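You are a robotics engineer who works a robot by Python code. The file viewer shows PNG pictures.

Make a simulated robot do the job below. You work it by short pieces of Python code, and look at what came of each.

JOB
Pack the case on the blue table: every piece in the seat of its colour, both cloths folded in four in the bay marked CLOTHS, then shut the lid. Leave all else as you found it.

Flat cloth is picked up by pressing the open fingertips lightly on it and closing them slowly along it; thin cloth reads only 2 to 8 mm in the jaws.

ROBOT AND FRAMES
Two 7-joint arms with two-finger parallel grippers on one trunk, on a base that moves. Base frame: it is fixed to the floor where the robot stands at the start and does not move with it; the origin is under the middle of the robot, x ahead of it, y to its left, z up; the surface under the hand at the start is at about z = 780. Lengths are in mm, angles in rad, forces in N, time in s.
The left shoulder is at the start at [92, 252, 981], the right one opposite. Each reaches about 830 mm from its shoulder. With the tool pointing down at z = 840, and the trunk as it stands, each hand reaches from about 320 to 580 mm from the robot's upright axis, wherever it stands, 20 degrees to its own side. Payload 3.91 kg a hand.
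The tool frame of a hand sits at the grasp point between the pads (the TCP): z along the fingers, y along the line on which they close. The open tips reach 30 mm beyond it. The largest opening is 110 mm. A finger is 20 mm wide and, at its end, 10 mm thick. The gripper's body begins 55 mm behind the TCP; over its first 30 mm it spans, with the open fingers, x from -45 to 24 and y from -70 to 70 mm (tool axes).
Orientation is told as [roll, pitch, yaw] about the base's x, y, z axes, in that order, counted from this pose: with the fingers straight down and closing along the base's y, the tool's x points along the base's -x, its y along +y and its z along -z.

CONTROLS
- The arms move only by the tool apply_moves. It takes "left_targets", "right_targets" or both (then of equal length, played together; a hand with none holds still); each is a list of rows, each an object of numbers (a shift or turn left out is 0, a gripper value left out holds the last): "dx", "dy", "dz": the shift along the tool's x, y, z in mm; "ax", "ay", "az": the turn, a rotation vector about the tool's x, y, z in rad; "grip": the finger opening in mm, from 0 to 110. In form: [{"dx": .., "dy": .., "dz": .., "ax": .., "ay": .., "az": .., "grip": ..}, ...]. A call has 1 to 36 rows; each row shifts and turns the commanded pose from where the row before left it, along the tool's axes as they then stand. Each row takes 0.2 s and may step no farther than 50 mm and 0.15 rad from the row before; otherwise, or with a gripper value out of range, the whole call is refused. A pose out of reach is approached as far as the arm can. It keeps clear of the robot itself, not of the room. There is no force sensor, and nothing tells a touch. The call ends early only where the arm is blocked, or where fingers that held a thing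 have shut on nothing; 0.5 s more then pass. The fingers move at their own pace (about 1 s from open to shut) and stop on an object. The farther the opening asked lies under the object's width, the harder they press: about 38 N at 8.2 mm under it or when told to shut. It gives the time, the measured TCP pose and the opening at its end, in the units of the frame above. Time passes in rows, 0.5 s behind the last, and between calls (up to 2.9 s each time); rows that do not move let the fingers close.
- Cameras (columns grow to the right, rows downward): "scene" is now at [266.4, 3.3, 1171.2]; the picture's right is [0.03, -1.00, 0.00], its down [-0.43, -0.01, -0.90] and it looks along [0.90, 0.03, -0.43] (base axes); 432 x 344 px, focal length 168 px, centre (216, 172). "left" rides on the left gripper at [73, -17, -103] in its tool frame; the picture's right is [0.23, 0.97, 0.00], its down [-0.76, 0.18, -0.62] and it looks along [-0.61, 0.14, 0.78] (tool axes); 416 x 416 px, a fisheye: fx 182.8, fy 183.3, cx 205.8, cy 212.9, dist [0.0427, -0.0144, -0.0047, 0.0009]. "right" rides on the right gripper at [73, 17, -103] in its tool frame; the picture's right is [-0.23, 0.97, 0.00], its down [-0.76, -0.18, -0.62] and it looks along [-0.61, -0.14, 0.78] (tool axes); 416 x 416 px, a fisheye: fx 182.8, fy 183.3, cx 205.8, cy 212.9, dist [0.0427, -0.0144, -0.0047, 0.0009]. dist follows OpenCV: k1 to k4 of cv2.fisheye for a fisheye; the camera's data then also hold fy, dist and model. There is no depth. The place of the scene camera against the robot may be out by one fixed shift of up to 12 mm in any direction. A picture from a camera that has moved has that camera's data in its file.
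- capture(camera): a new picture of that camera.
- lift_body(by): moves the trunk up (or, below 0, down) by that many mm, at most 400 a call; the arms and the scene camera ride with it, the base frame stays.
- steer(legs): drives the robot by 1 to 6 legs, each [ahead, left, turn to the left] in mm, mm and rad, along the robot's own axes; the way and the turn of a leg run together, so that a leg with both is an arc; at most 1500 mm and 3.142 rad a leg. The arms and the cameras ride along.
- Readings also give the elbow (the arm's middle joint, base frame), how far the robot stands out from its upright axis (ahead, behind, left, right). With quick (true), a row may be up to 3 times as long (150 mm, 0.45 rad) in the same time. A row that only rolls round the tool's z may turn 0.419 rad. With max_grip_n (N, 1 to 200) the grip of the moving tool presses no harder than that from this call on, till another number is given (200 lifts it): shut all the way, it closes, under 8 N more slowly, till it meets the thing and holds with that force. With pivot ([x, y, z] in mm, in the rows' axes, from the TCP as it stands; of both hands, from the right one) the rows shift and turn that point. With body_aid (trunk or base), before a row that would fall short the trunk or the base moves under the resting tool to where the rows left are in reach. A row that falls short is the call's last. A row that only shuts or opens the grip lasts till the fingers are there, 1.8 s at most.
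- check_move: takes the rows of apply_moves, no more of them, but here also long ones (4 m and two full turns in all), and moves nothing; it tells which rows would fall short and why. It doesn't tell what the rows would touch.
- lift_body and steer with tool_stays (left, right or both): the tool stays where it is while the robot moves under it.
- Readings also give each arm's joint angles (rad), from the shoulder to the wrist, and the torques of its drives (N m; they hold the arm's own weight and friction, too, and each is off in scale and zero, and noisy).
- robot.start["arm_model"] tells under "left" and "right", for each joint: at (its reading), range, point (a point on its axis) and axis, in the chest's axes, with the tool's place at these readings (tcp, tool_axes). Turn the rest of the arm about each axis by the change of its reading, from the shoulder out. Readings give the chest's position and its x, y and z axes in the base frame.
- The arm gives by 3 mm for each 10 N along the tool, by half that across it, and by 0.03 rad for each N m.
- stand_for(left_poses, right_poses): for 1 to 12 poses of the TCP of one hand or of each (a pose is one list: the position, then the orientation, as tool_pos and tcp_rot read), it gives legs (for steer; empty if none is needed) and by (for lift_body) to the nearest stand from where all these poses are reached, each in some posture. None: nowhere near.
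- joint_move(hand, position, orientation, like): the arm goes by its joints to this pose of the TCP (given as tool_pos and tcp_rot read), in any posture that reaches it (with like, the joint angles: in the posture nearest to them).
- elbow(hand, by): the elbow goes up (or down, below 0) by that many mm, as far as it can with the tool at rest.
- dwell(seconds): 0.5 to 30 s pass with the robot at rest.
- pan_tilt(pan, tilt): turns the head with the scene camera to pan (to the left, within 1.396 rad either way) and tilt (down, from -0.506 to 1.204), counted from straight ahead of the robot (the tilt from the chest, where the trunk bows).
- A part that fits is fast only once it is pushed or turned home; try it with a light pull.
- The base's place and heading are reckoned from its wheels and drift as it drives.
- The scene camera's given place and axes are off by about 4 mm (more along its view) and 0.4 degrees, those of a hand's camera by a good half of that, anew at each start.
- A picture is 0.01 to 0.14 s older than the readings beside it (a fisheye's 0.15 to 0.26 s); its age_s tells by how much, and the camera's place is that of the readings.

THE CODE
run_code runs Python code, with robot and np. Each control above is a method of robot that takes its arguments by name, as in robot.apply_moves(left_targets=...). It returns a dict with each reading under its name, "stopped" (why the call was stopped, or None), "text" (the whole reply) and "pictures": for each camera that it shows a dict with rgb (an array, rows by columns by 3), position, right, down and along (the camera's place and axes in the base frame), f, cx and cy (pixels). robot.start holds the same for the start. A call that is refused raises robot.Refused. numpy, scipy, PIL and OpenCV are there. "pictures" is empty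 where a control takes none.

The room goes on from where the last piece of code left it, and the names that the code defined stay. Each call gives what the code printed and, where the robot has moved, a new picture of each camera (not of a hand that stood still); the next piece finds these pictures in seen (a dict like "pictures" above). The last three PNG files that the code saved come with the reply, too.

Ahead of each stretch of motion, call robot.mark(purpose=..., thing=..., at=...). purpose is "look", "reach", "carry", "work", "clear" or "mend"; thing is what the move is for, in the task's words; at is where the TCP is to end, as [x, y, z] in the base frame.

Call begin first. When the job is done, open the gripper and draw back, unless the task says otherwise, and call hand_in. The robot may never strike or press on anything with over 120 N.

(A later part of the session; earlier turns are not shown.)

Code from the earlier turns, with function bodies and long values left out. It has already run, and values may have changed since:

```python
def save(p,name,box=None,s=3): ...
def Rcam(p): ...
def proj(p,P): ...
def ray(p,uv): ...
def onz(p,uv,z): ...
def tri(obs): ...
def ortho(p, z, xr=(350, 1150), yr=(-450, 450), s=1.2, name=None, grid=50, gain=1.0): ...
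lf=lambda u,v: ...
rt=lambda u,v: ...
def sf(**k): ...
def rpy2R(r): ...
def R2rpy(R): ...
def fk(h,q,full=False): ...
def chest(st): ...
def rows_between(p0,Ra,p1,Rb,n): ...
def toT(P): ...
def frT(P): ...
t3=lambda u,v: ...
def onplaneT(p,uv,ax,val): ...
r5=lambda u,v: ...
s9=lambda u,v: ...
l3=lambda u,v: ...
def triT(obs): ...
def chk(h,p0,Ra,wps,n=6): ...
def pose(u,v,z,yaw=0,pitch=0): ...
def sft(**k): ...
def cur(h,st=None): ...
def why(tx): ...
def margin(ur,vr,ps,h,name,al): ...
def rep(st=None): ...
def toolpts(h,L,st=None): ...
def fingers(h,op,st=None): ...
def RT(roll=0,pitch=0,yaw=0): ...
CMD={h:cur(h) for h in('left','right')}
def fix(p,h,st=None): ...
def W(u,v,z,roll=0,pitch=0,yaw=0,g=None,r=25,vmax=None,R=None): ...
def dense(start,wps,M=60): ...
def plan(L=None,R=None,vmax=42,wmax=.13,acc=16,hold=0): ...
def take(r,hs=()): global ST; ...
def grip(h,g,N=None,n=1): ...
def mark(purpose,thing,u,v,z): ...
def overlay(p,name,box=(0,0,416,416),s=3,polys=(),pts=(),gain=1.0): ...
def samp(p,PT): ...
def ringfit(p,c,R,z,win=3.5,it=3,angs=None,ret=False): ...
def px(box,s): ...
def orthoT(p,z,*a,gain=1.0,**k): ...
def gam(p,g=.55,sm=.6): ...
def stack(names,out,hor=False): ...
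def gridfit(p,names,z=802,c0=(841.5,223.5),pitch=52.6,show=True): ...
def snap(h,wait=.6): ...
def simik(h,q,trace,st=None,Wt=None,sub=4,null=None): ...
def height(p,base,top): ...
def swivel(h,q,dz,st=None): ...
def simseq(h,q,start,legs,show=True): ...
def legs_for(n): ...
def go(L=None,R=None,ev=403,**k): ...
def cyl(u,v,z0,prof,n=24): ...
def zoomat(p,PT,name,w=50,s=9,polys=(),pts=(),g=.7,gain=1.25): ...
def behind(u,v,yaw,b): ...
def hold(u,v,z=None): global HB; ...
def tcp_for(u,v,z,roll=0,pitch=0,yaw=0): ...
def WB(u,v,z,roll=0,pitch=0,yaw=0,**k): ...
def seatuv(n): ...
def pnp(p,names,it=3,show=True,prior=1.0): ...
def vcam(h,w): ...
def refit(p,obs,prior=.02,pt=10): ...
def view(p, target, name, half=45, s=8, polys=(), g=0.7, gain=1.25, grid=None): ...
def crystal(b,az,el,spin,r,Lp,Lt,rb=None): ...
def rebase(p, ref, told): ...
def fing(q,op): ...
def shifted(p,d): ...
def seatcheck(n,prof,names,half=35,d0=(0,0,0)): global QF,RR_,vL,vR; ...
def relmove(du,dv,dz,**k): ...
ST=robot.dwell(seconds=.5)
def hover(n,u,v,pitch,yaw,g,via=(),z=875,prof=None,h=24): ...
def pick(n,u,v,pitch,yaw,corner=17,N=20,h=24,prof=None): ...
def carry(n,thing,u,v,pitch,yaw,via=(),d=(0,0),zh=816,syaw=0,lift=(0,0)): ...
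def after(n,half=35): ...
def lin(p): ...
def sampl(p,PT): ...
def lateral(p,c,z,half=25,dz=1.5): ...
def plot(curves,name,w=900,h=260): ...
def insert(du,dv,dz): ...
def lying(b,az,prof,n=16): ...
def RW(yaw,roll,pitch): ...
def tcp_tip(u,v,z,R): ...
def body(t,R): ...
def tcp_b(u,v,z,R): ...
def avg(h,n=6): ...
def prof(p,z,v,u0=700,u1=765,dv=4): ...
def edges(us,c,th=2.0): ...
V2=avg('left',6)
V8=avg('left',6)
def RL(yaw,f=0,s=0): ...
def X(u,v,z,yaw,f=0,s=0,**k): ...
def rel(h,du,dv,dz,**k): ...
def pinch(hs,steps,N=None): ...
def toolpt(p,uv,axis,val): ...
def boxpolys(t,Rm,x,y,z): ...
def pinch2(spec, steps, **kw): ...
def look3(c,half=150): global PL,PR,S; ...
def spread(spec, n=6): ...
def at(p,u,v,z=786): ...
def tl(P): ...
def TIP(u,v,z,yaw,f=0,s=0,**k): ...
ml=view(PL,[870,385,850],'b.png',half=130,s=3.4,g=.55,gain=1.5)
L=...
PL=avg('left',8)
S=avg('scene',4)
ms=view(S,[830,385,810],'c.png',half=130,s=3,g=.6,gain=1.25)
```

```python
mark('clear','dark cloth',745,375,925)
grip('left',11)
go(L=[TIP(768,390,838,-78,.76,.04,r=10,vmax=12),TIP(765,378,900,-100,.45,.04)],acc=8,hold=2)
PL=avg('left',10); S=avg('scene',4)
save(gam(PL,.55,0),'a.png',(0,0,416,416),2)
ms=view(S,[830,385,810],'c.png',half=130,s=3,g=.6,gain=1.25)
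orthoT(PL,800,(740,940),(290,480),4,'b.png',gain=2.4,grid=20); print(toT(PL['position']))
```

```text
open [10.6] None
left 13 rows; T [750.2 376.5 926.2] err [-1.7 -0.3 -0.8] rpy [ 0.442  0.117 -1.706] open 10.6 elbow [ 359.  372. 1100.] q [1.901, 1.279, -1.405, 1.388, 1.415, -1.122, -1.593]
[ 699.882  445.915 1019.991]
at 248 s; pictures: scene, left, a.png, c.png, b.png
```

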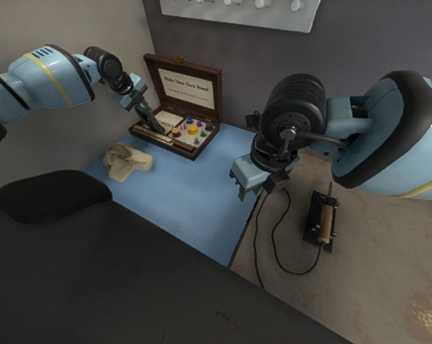

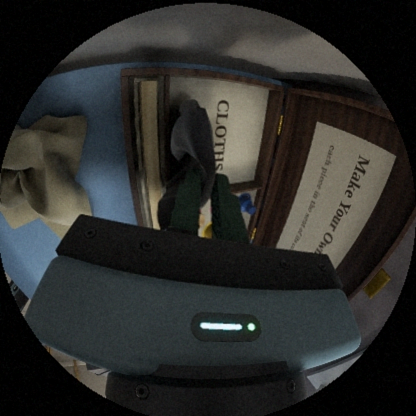

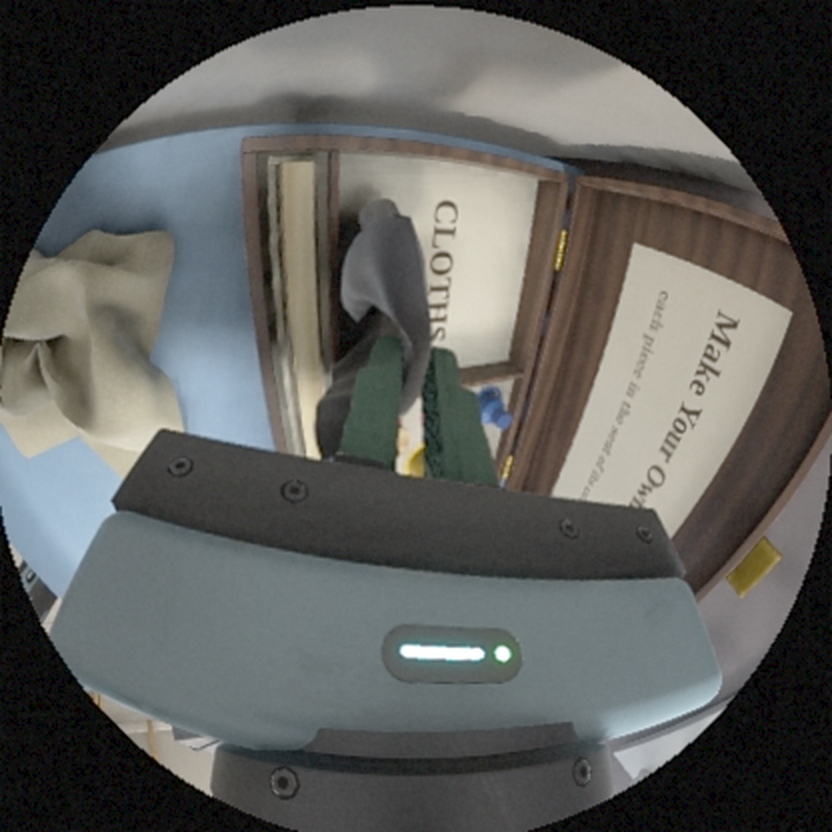

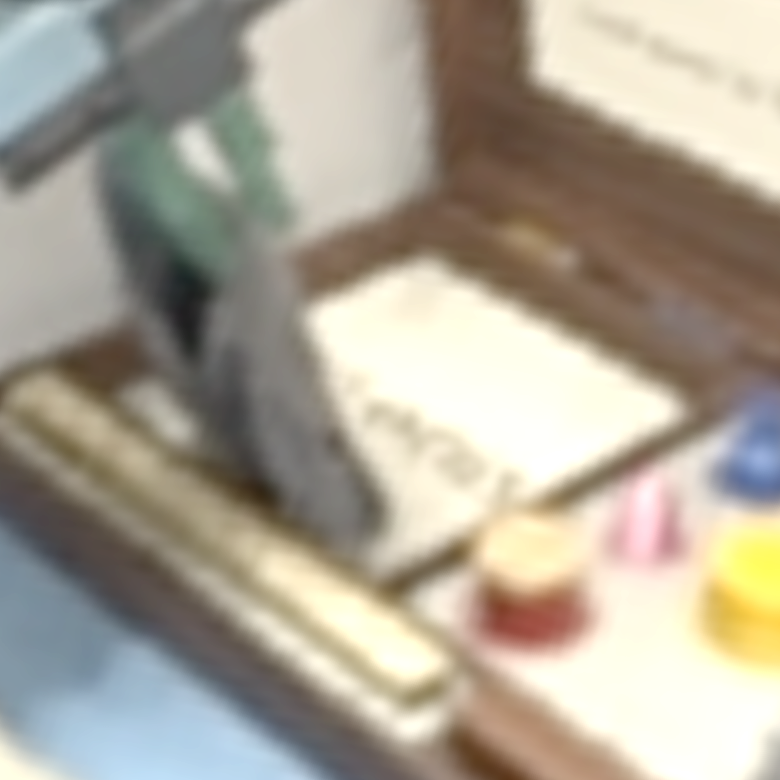

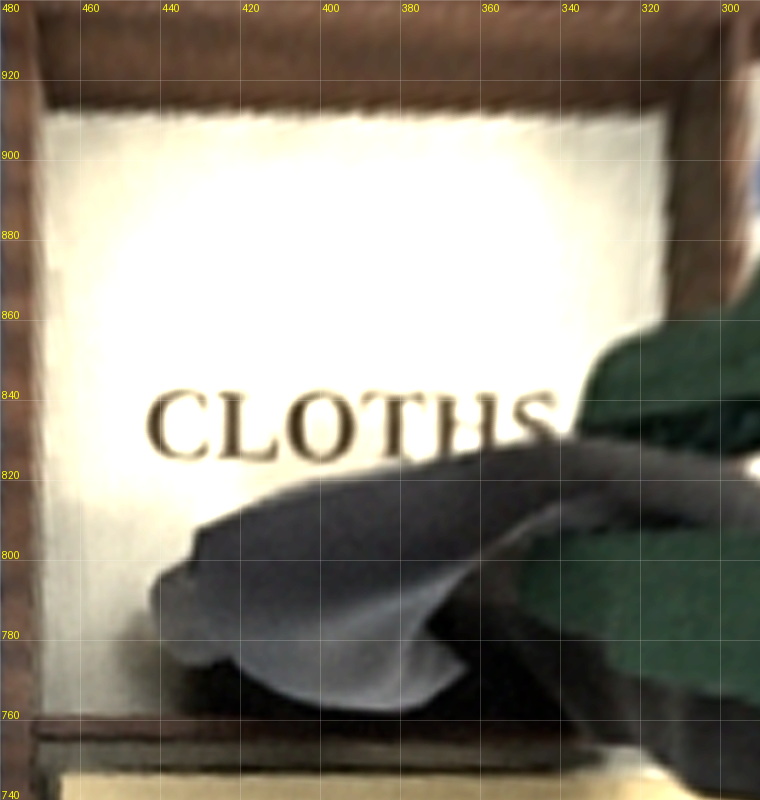

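```python
mark('mend','dark cloth',768,392,834)
grip('left',0)
L=[TIP(790,384,922,-90,.55,.04,r=20),TIP(899,391,914,-80,.7,.04)]
go(L=L,vmax=22,acc=7,hold=3)
PL=avg('left',8); S=avg('scene',4)
save(gam(PL,.55,0),'a.png',(60,20,340,300),3)
ms=view(S,[850,392,850],'c.png',half=130,s=3,g=.6,gain=1.25)
ml=view(PL,[890,385,850],'b.png',half=130,s=3.4,g=.55,gain=1.5)
```

```text
open [2.6] None
left 12 rows; T [877.7 390.1 935.9] err [-2.   0.3 -1. ] rpy [ 0.698 -0.077 -1.412] open 2.6 elbow [ 455.  310. 1085.] q [1.892, 0.929, -1.325, 0.796, 1.482, -0.873, -1.543]
at 256 s; pictures: scene, left, a.png, c.png, b.png
```

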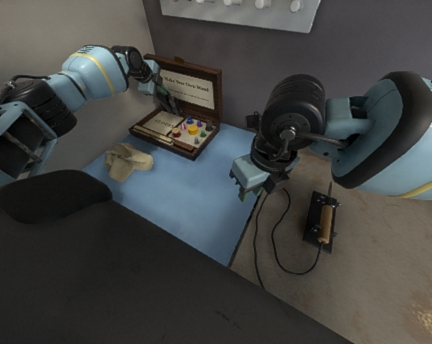

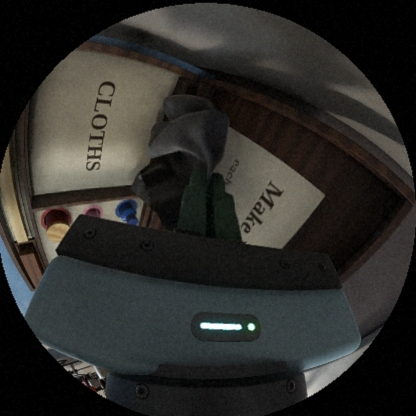

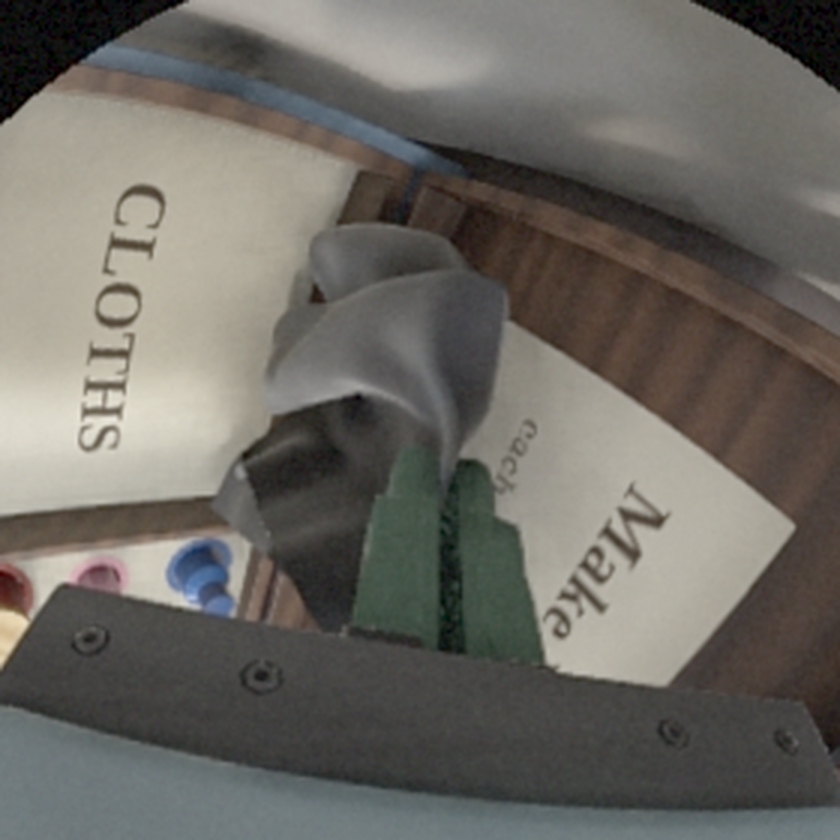

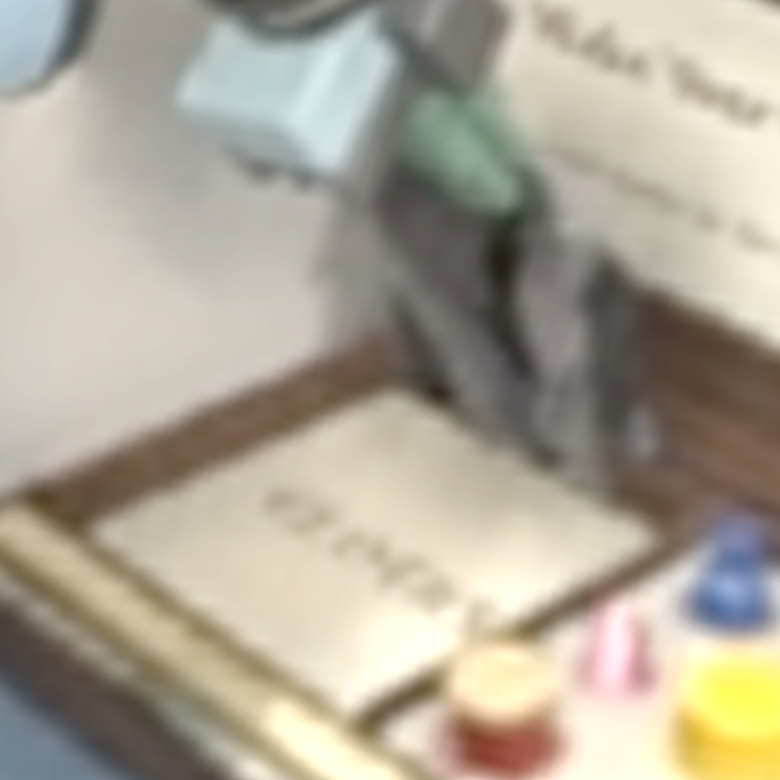

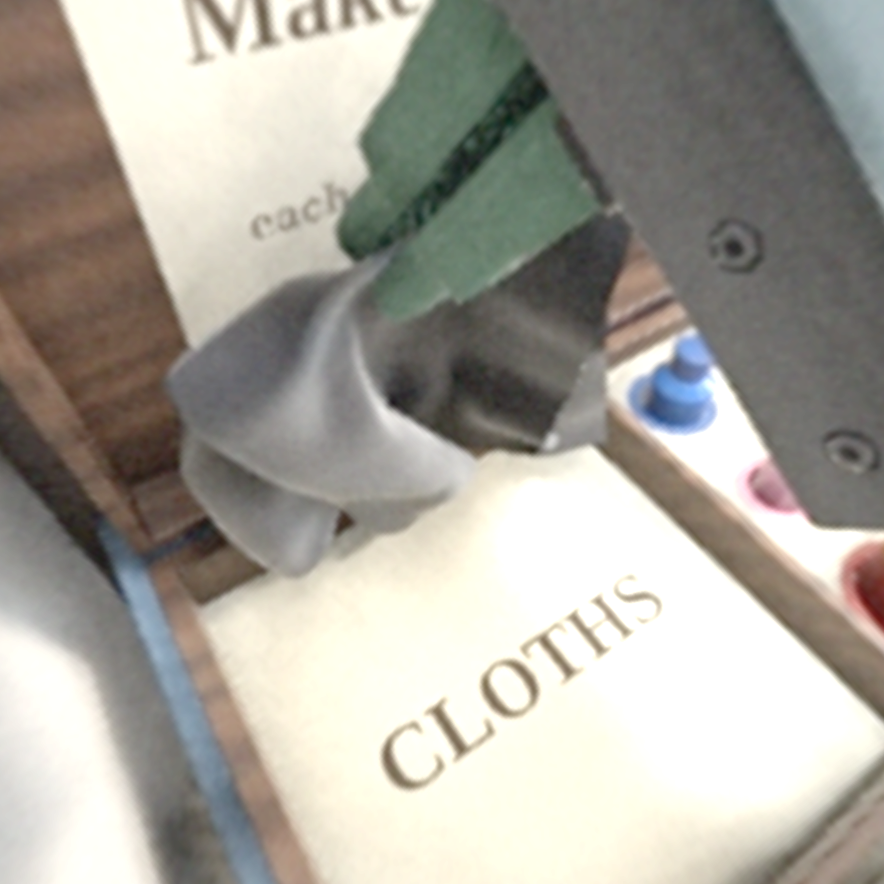

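```python
L=[TIP(897,391,886,-78,.7,.04,r=15),TIP(848,391,845,-78,.73,.04,r=25),TIP(796,391,811,-78,.76,.04)]
go(L=L,vmax=16,acc=6)
mark('clear','dark cloth',745,375,925)
ydir=toT(CMD['left'][1][:,1])-toT([0,0,0]); print(ydir)
spread({'left':(ydir*17,2.6,40)},4)
PL=avg('left',6)
save(gam(PL,.55,0),'a.png',(60,20,340,300),3)
```

```text
left 12 rows; T [773.4 390.  831.3] err [-1.9  0.2 -1.4] rpy [ 0.754 -0.113 -1.39 ] open 2.6 elbow [ 350.  372. 1065.] q [1.611, 1.274, -1.422, 1.335, 1.326, -0.51, -1.15]
[0.703 0.208 0.68 ]
left open 40.0 err [-1.6  0.6 -0.8] None t 260.4
at 260 s; pictures: scene, left, a.png
```

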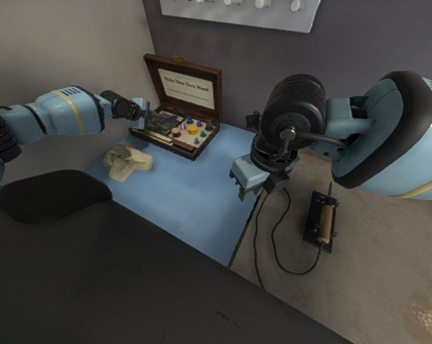

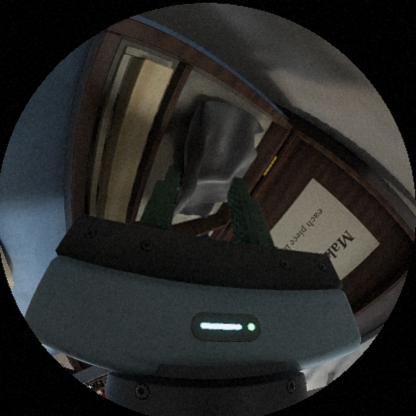

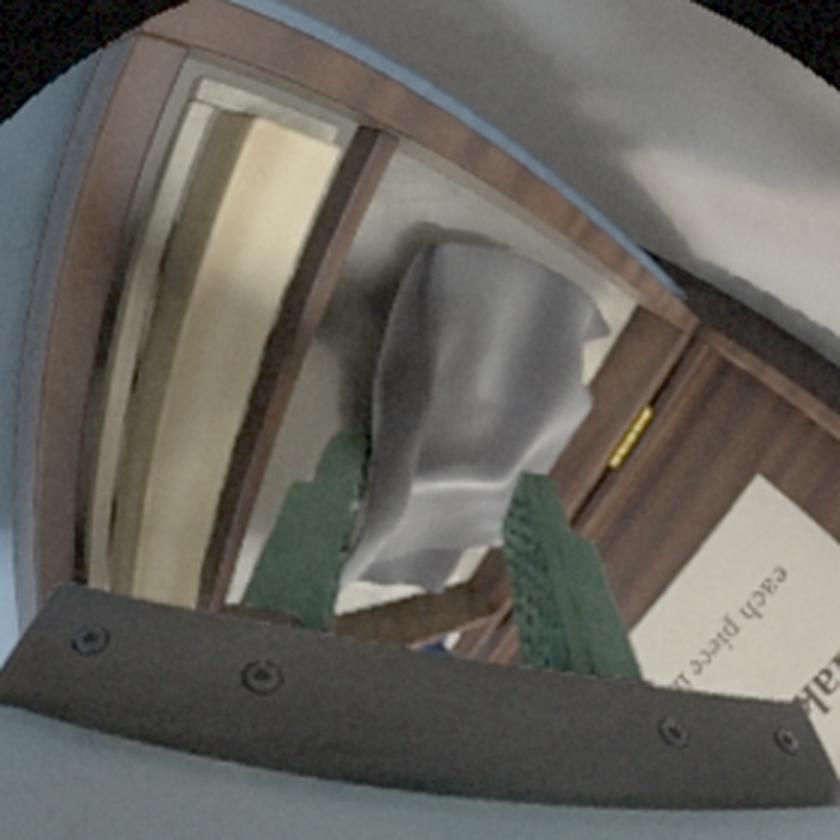

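```python
zd=toT(CMD['left'][1][:,2])-toT([0,0,0])
go(L=[rel('left',*(-32*zd),r=10,vmax=14),TIP(775,375,905,-100,.4,.04)],acc=8,hold=2)
PL=avg('left',10); S=avg('scene',4)
save(gam(PL,.55,0),'a.png',(0,0,416,416),2)
ms=view(S,[830,385,810],'c.png',half=130,s=3,g=.6,gain=1.25)
orthoT(PL,800,(740,940),(290,480),4,'b.png',gain=2.4,grid=20); print(toT(PL['position']))
```

```text
left 12 rows; T [761.3 373.3 931.9] err [-2.  -0.5 -0.7] rpy [ 0.388  0.108 -1.712] open 40.0 elbow [ 379.  364. 1101.] q [1.936, 1.211, -1.41, 1.3, 1.428, -1.201, -1.625]
[ 716.143  442.869 1028.184]
at 263 s; pictures: scene, left, a.png, c.png, b.png
```

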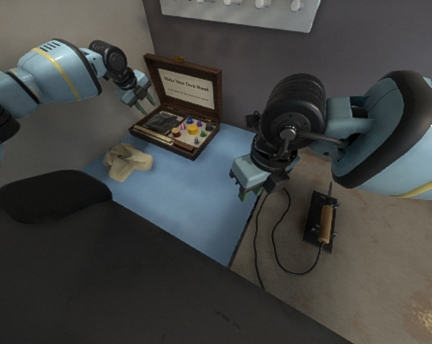

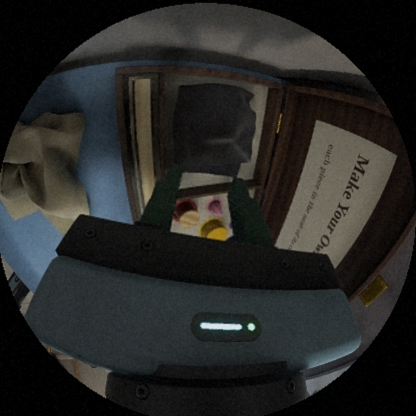

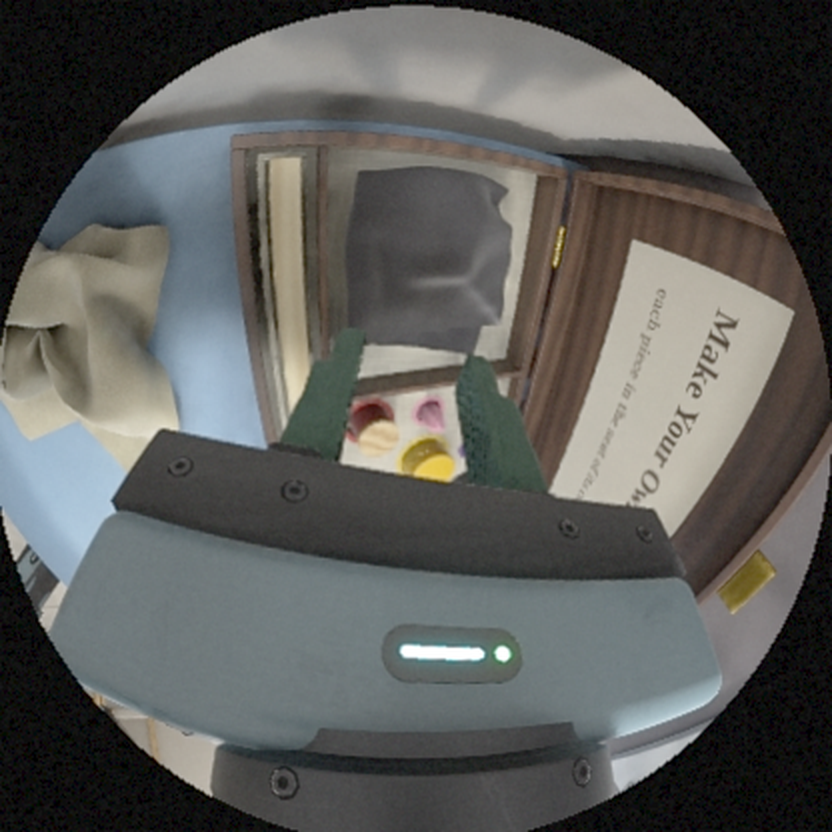

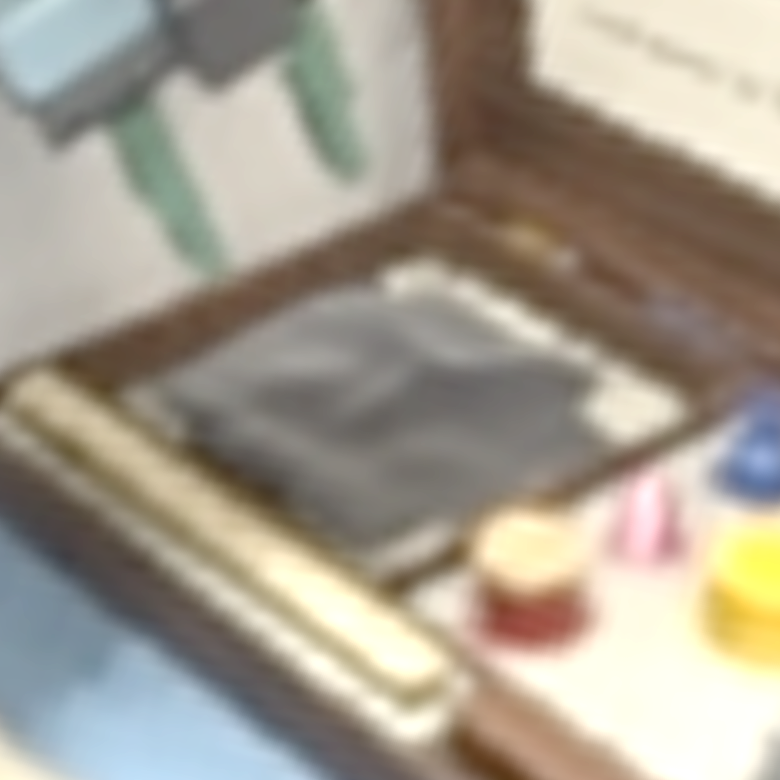

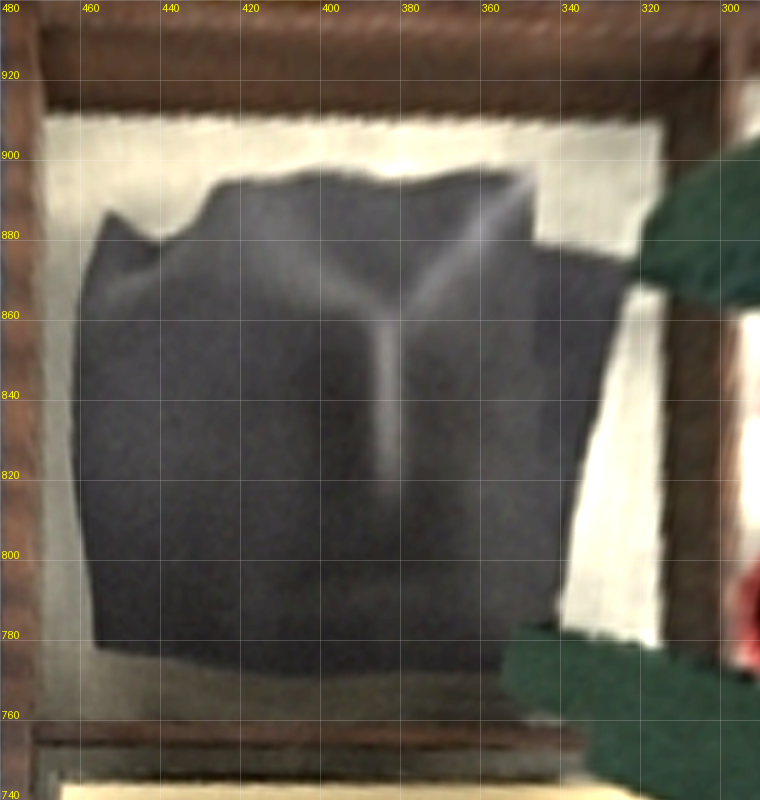

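```python
DK=PL
for i,q in enumerate([PL,V8,V2]):
    orthoT(q,784,(460,710),(220,500),2.6,f'o{i}.png',gain=1.8,grid=20); print(toT(q['position']).round())
stack(['o0.png','o1.png'],'a.png',True)
orthoT(S,784,(460,710),(220,500),2.6,'o3.png',gain=1.5,grid=20)
stack(['o2.png','o3.png'],'b.png',True)
```

```text
[ 716.  443. 1028.]
[701. 247. 997.]
[721. 302. 952.]
at 263 s; pictures: a.png, b.png
```

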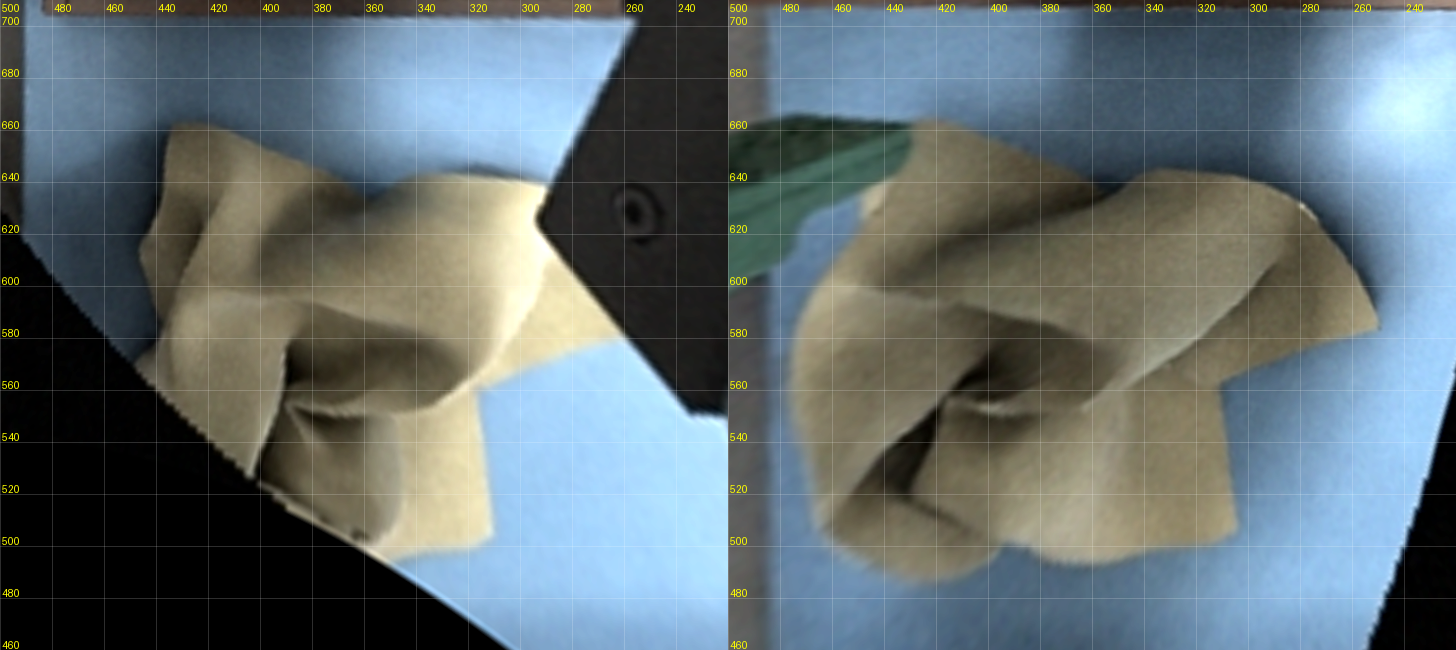

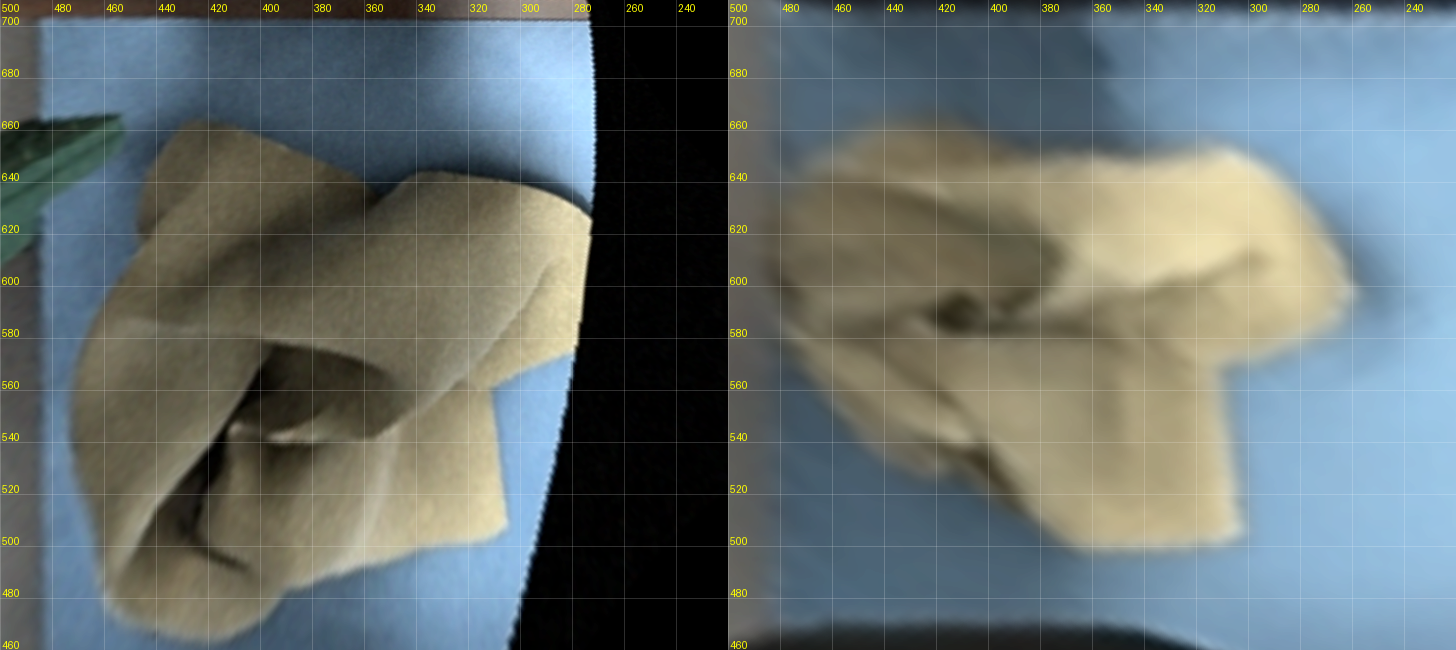

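```python
import copy
def shifted(du,dv):
    st={k:v for k,v in ST.items() if k!='pictures'}; d=frT([du,dv,0])-frT([0,0,0])
    st['chest position']=list(np.array(ST['chest position'])+d); return st,d
def simplan(du,dv,up,legsL,legsR):
    global ST
    keep=ST; st,d=shifted(du,dv); ST=st
    try:
        q=swivel('left',keep['left_joint angles'],up)
        c,Cx=chest(st); print('after swivel',toT(Cx@fk('left',q,True)[2][3]+c).round(),q.round(2))
        print('LEFT'); ql=simseq('left',q,(CMD['left'][0]+d,CMD['left'][1]),legsL)
        print('RIGHT'); qr=simseq('right',keep['right_joint angles'],(CMD['right'][0]+d,CMD['right'][1]),legsR)
    finally: ST=keep
legsL=[('wait',[X(560,380,930,-90,0,0)]),('B',[X(530,322,850,-85),X(530,322,811,-85)]),
 ('lift',[X(540,300,880,-120,0,-.1),X(560,230,1040,-180,.1,-.2)]),
 ('lay',[X(520,230,1030,-180,0,-.2),X(650,230,885,-180,0,-.1)]),('fold',[X(545,230,812,-180)]),
 ('mid',[X(560,200,860,-180),X(590,145,812,-180)]),('up',[X(590,145,945,-170)]),
 ('bay',[TIP(650,290,948,-112,.12),TIP(760,388,950,-82,.45,.04),TIP(897,392,915,-78,.7,.04)]),('laid',[TIP(796,391,815,-78,.76,.04)])]
legsR=[('A',[X(590,250,880,-160,.15,.05),X(592,283,811,-160,.15,.05)]),('away',[X(630,200,850,-150,.1,.1)]),
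 ('lift',[X(560,60,1040,-180,.1,.2)]),('lay',[X(520,60,1030,-180,0,.2),X(650,60,885,-180,0,.1)]),('fold',[X(545,60,812,-180)])]
# hand first comes to a place nearer the middle, then the elbow goes up
keepC=dict(CMD); keepq=ST['left_joint angles']
q1=simseq('left',ST['left_joint angles'],CMD['left'],[('pre',[X(560,170,930,-90,0,0)])])
CMD['left']=(frT([560,170,930]),RL(-90)); ST['left_joint angles']=list(q1)
try:
    for dv,up in [(217,200),(217,260)]: print('----',dv,up); simplan(0,dv,up,legsL,legsR)
finally: CMD.update(keepC); ST['left_joint angles']=keepq
```

```text
pre        maxv 383 minz 1102 end [ 335.  381. 1109.] margin 0.31 j 4 q [ 1.96  1.35 -1.44  2.2   1.57 -1.61 -0.72]
---- 217 200
after swivel [ 338.  588. 1195.] [ 2.92  1.23 -2.53  2.2   1.7  -1.31 -0.74]
LEFT
wait       maxv 585 minz 1199 end [ 343.  585. 1199.] margin 0.04 j 3 q [ 2.91  1.21 -2.52  2.21  1.7  -1.3  -0.71]
B          maxv 583 minz 1182 end [ 422.  548. 1182.] margin 0.0 j 3 q [ 2.53  0.99 -2.56  2.28  1.36 -0.96 -0.24]
lift       maxv 555 minz 1184 end [ 391.  535. 1264.] margin 0.01 j 3 q [ 2.9   0.95 -2.14  2.26  2.01 -1.18 -2.  ]
lay        maxv 538 minz 1212 end [ 488.  473. 1212.] margin 0.06 j 1 q [ 2.5   0.69 -2.27  1.9   1.84 -1.   -2.12]
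fold       maxv 474 minz 1198 end [ 499.  464. 1198.] margin 0.13 j 3 q [ 2.45  0.65 -2.44  2.23  1.43 -0.89 -1.64]
mid        maxv 460 minz 1190 end [ 541.  385. 1190.] margin 0.15 j 3 q [ 2.37  0.39 -2.3   1.99  1.6  -0.91 -1.65]
up         maxv 412 minz 1197 end [ 502.  412. 1263.] margin 0.28 j 3 q [ 2.62  0.49 -2.15  2.05  1.9  -1.11 -1.61]
bay        maxv 529 minz 1204 end [ 487.  478. 1204.] margin 0.1 j 3 q [ 2.49  0.7  -2.41  1.37  1.43 -0.57 -0.49]
laid       maxv 536 minz 1152 end [ 444.  536. 1152.] margin 0.11 j 3 q [ 2.34  0.94 -2.4   1.79  0.6  -0.65  0.17]
RIGHT
A          maxv -69 minz 1047 end [ 516.  -69. 1047.] margin 0.0 j 2 q [ 1.85 -0.4  -1.75  0.88 -1.82  1.34  1.12]
away       maxv -69 minz 1050 end [ 542. -118. 1070.] margin 0.0 j 2 q [ 1.93 -0.24 -1.65  1.2  -1.76  1.36  0.92]
lift       maxv -130 minz 1075 end [ 555. -278. 1157.] margin 0.2 j 2 q [ 2.17  0.24 -1.33  1.94 -1.51  1.59  1.69]
lay        maxv -254 minz 1077 end [ 558. -254. 1077.] margin 0.42 j 6 q [ 1.95  0.17 -1.55  1.55 -1.67  1.47  1.37]
fold       maxv -246 minz 1040 end [ 553. -246. 1040.] margin 0.54 j 6 q [ 1.85  0.15 -1.7   1.82 -1.82  1.47  1.69]
---- 217 260
after swivel [ 338.  588. 1195.] [ 2.92  1.23 -2.53  2.2   1.7  -1.31 -0.74]
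LEFT
wait       maxv 585 minz 1199 end [ 343.  585. 1199.] margin 0.04 j 3 q [ 2.91  1.21 -2.52  2.21  1.7  -1.3  -0.71]
B          maxv 583 minz 1182 end [ 422.  548. 1182.] margin 0.0 j 3 q [ 2.53  0.99 -2.56  2.28  1.36 -0.96 -0.24]
lift       maxv 555 minz 1184 end [ 391.  535. 1264.] margin 0.01 j 3 q [ 2.9   0.95 -2.14  2.26  2.01 -1.18 -2.  ]
lay        maxv 538 minz 1212 end [ 488.  473. 1212.] margin 0.06 j 1 q [ 2.5   0.69 -2.27  1.9   1.84 -1.   -2.12]
fold       maxv 474 minz 1198 end [ 499.  464. 1198.] margin 0.13 j 3 q [ 2.45  0.65 -2.44  2.23  1.43 -0.89 -1.64]
mid        maxv 460 minz 1190 end [ 541.  385. 1190.] margin 0.15 j 3 q [ 2.37  0.39 -2.3   1.99  1.6  -0.91 -1.65]
up         maxv 412 minz 1197 end [ 502.  412. 1263.] margin 0.28 j 3 q [ 2.62  0.49 -2.15  2.05  1.9  -1.11 -1.61]
bay        maxv 529 minz 1204 end [ 487.  478. 1204.] margin 0.1 j 3 q [ 2.49  0.7  -2.41  1.37  1.43 -0.57 -0.49]
laid       maxv 536 minz 1152 end [ 444.  536. 1152.] margin 0.11 j 3 q [ 2.34  0.94 -2.4   1.79  0.6  -0.65  0.17]
RIGHT
A          maxv -69 minz 1047 end [ 516.  -69. 1047.] margin 0.0 j 2 q [ 1.85 -0.4  -1.75  0.88 -1.82  1.34  1.12]
away       maxv -69 minz 1050 end [ 542. -118. 1070.] margin 0.0 j 2 q [ 1.93 -0.24 -1.65  1.2  -1.76  1.36  0.92]
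lift       maxv -130 minz 1075 end [ 555. -278. 1157.] margin 0.2 j 2 q [ 2.17  0.24 -1.33  1.94 -1.51  1.59  1.69]
lay        maxv -254 minz 1077 end [ 558. -254. 1077.] margin 0.42 j 6 q [ 1.95  0.17 -1.55  1.55 -1.67  1.47  1.37]
fold       maxv -246 minz 1040 end [ 553. -246. 1040.] margin 0.54 j 6 q [ 1.85  0.15 -1.7   1.82 -1.82  1.47  1.69]
at 263 s; pictures: none, as the robot has not moved
```

```python
print('LEFT')
simseq('left',ST['left_joint angles'],CMD['left'],[('hover',[X(660,320,915,-135,.15),X(592,281,865,-160)]),('A',[X(592,281,811,-160)]),
 ('pull',[X(605,240,835,-155),X(590,130,840,-160),X(548,45,820,-175)]),('B',[X(548,60,870,-175),X(535,215,860,-175),X(535,215,811,-175)]),
 ('lift',[X(560,170,930,-180,0,-.1),X(560,150,1035,-180,0,-.2)]),('lay',[X(520,150,1030,-180,0,-.2),X(650,150,885,-180,0,-.1)]),('fold',[X(545,150,812,-180)])])
print('RIGHT')
simseq('right',ST['right_joint angles'],CMD['right'],[('A',[X(548,40,870,-175),X(548,45,811,-175)]),
 ('lift',[X(560,5,930,-180,0,.1),X(560,-15,1035,-180,0,.2)]),('lay',[X(520,-15,1030,-180,0,.2),X(650,-15,885,-180,0,.1)]),('fold',[X(545,-15,812,-180)])])
mark('reach','beige cloth',592,281,865)
go(L=[X(660,320,915,-135,.15,g=31,r=50),X(592,281,865,-160)],hold=2)
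PL=avg('left',8); S=avg('scene',3)
save(gam(PL,.8,0),'a.png',(0,0,416,416),2)
orthoT(PL,790,(490,680),(210,400),4.5,'b.png',gain=1.8,grid=20); print(toT(PL['position']))
ms=view(S,[590,300,800],'c.png',half=110,s=3.5,g=.8,gain=1.2)
```

```text
LEFT
hover      maxv 389 minz 1102 end [ 307.  389. 1102.] margin 0.58 j 6 q [ 1.85  1.44 -1.52  1.89  1.49 -1.43 -2.33]
A          maxv 389 minz 1091 end [ 316.  386. 1091.] margin 0.61 j 6 q [ 1.77  1.4  -1.58  1.84  1.44 -1.29 -2.33]
pull       maxv 385 minz 1057 end [ 430.  326. 1057.] margin 0.27 j 4 q [ 1.78  1.   -1.61  2.24  1.27 -1.45 -1.79]
B          maxv 392 minz 1063 end [ 299.  390. 1094.] margin 0.22 j 4 q [ 1.76  1.46 -1.63  2.15  1.33 -1.29 -2.32]
lift       maxv 390 minz 1096 end [ 336.  381. 1131.] margin 0.31 j 6 q [ 2.15  1.35 -1.31  2.12  1.91 -1.7  -2.3 ]
lay        maxv 388 minz 1092 end [ 401.  351. 1092.] margin 0.28 j 4 q [ 1.91  1.13 -1.5   1.85  1.56 -1.45 -2.42]
fold       maxv 375 minz 1079 end [ 348.  375. 1079.] margin 0.31 j 4 q [ 1.77  1.3  -1.62  2.2   1.3  -1.34 -2.19]
RIGHT
A          maxv -285 minz 1049 end [ 516. -286. 1049.] margin 0.0 j 2 q [ 1.86 -0.4  -1.74  1.01 -1.69  1.42  1.43]
lift       maxv -285 minz 1055 end [ 548. -354. 1154.] margin 0.0 j 2 q [ 2.17 -0.18 -1.35  1.44 -1.51  1.58  1.63]
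lay        maxv -322 minz 1084 end [ 539. -322. 1084.] margin 0.12 j 2 q [ 1.97 -0.28 -1.57  1.02 -1.64  1.45  1.3 ]
fold       maxv -320 minz 1048 end [ 532. -320. 1048.] margin 0.11 j 2 q [ 1.86 -0.29 -1.72  1.32 -1.74  1.44  1.63]
left 13 rows; T [589.6 280.6 863.7] err [-2.4 -0.4 -1.3] rpy [ 0.     0.    -2.791] open 31.0 elbow [ 305.  389. 1099.] q [1.787, 1.445, -1.452, 1.895, 1.485, -1.429, -2.328]
[651.948 321.323 966.7  ]
at 266 s; pictures: scene, left, a.png, b.png, c.png
```

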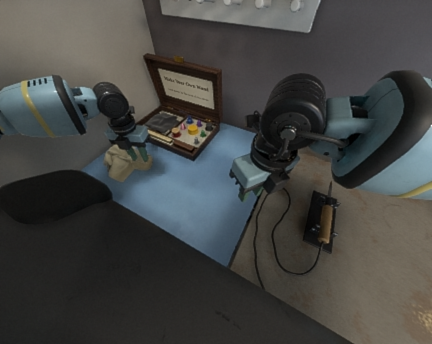

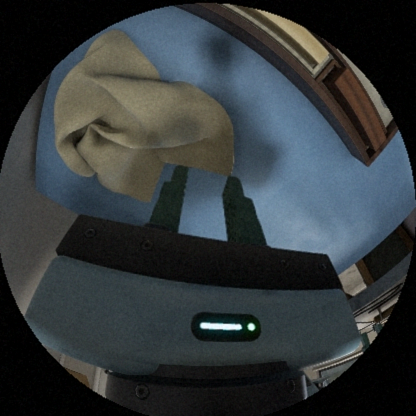

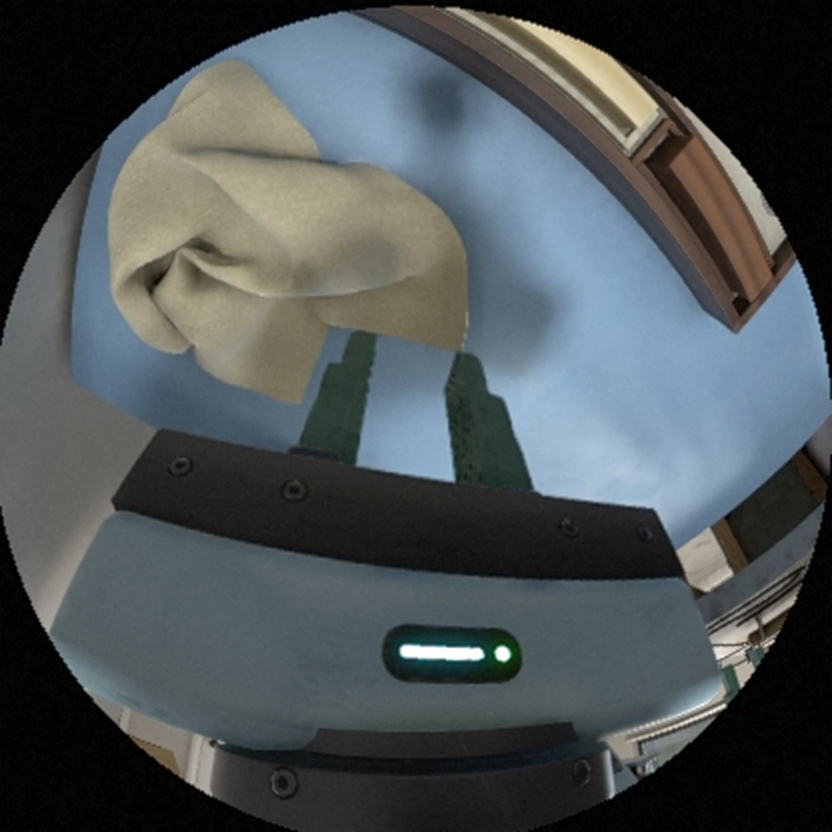

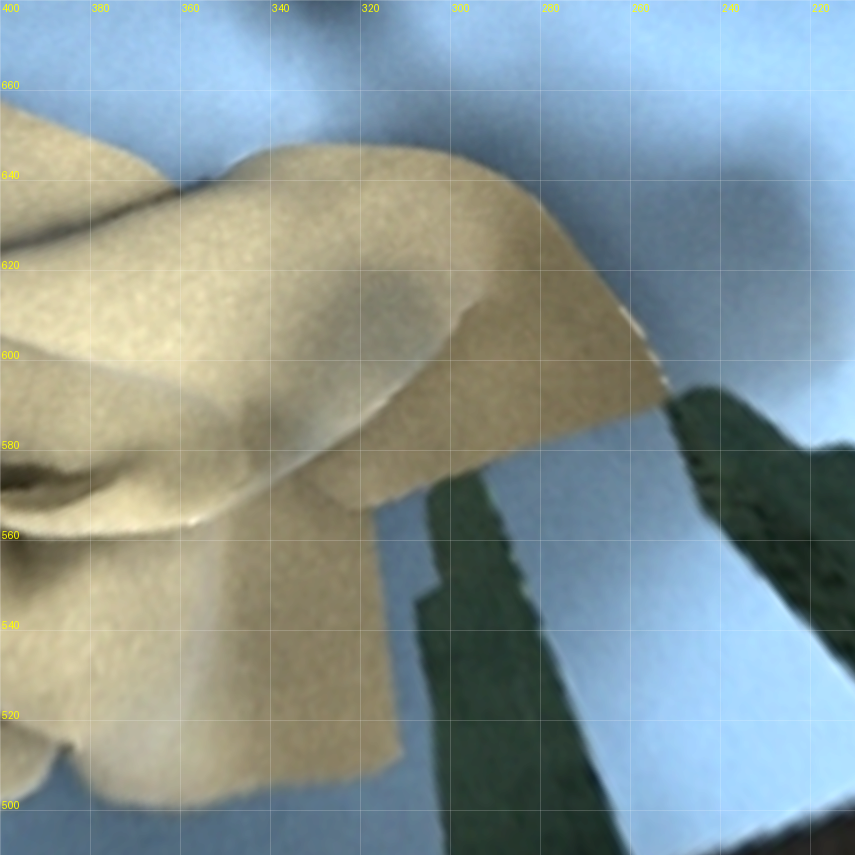

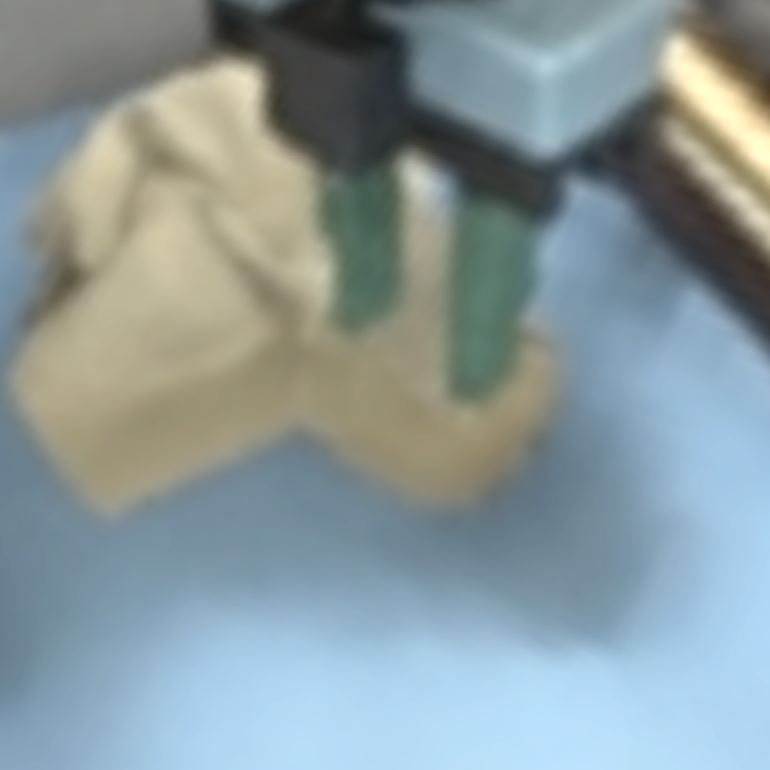

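```python
mark('work','beige cloth',594,281,811)
go(L=[X(594,281,822,-162,r=3),X(594,281,811,-162,vmax=5)],acc=10,hold=1)
e=toT(cur('left')[0]-CMD['left'][0])[2]
if e<1.5: go(L=[rel('left',0,0,e-2.3)],acc=3,vmax=4)
pinch2({'left':([0,1,-.2],True)},[27,23,19,15,11,7,3,0])
PL=avg('left',5); save(gam(PL,.8,0),'a.png',(40,30,376,300),3)
```

```text
left 7 rows; T [592.7 280.5 813.4] err [-1.3 -0.5  2.4] rpy [ 0.     0.004 -2.824] open 31.0 elbow [ 316.  386. 1091.] q [1.759, 1.403, -1.569, 1.841, 1.435, -1.293, -2.358]
left open 1.6 err [-1.2 -1.2  2.6] None t 270.9
at 271 s; pictures: scene, left, a.png
```

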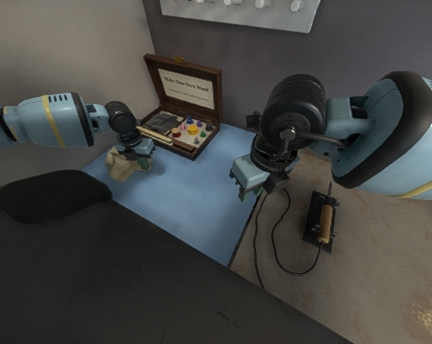

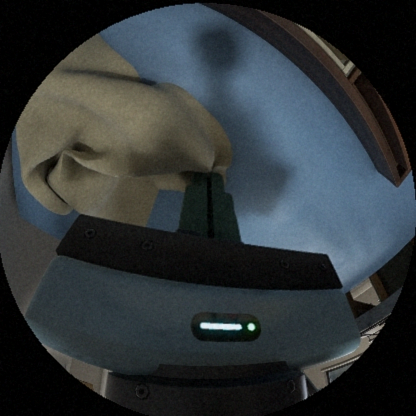

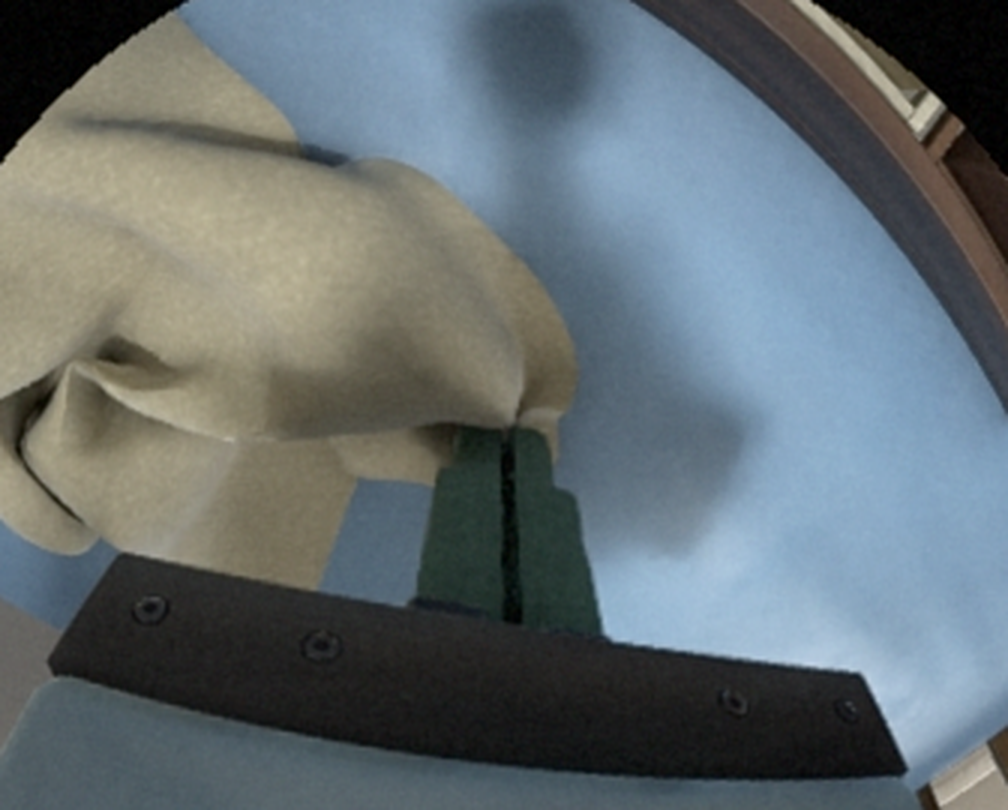

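```python
mark('carry','beige cloth',560,25,822)
L=[X(603,262,836,-160,r=15),X(605,150,842,-158,r=50),X(572,60,836,-168,r=20),X(560,25,822,-175)]
go(L=L,vmax=24,acc=8,hold=2)
PL=avg('left',6); S=avg('scene',3); PR=avg('right',3)
save(gam(PL,.8,0),'a.png',(0,0,416,416),2)
orthoT(PL,784,(440,700),(-20,420),2.2,'b.png',gain=1.8,grid=20)
ms=view(S,[570,200,800],'c.png',half=200,s=2.2,g=.8,gain=1.2)
```

```text
left 16 rows; T [559.4  23.7 820.9] err [-0.6 -1.3 -1.1] rpy [-0.004  0.     3.232] open 1.6 elbow [ 450.  309. 1052.] q [1.778, 0.922, -1.599, 2.192, 1.278, -1.47, -1.754]
at 274 s; pictures: scene, left, a.png, b.png, c.png
```

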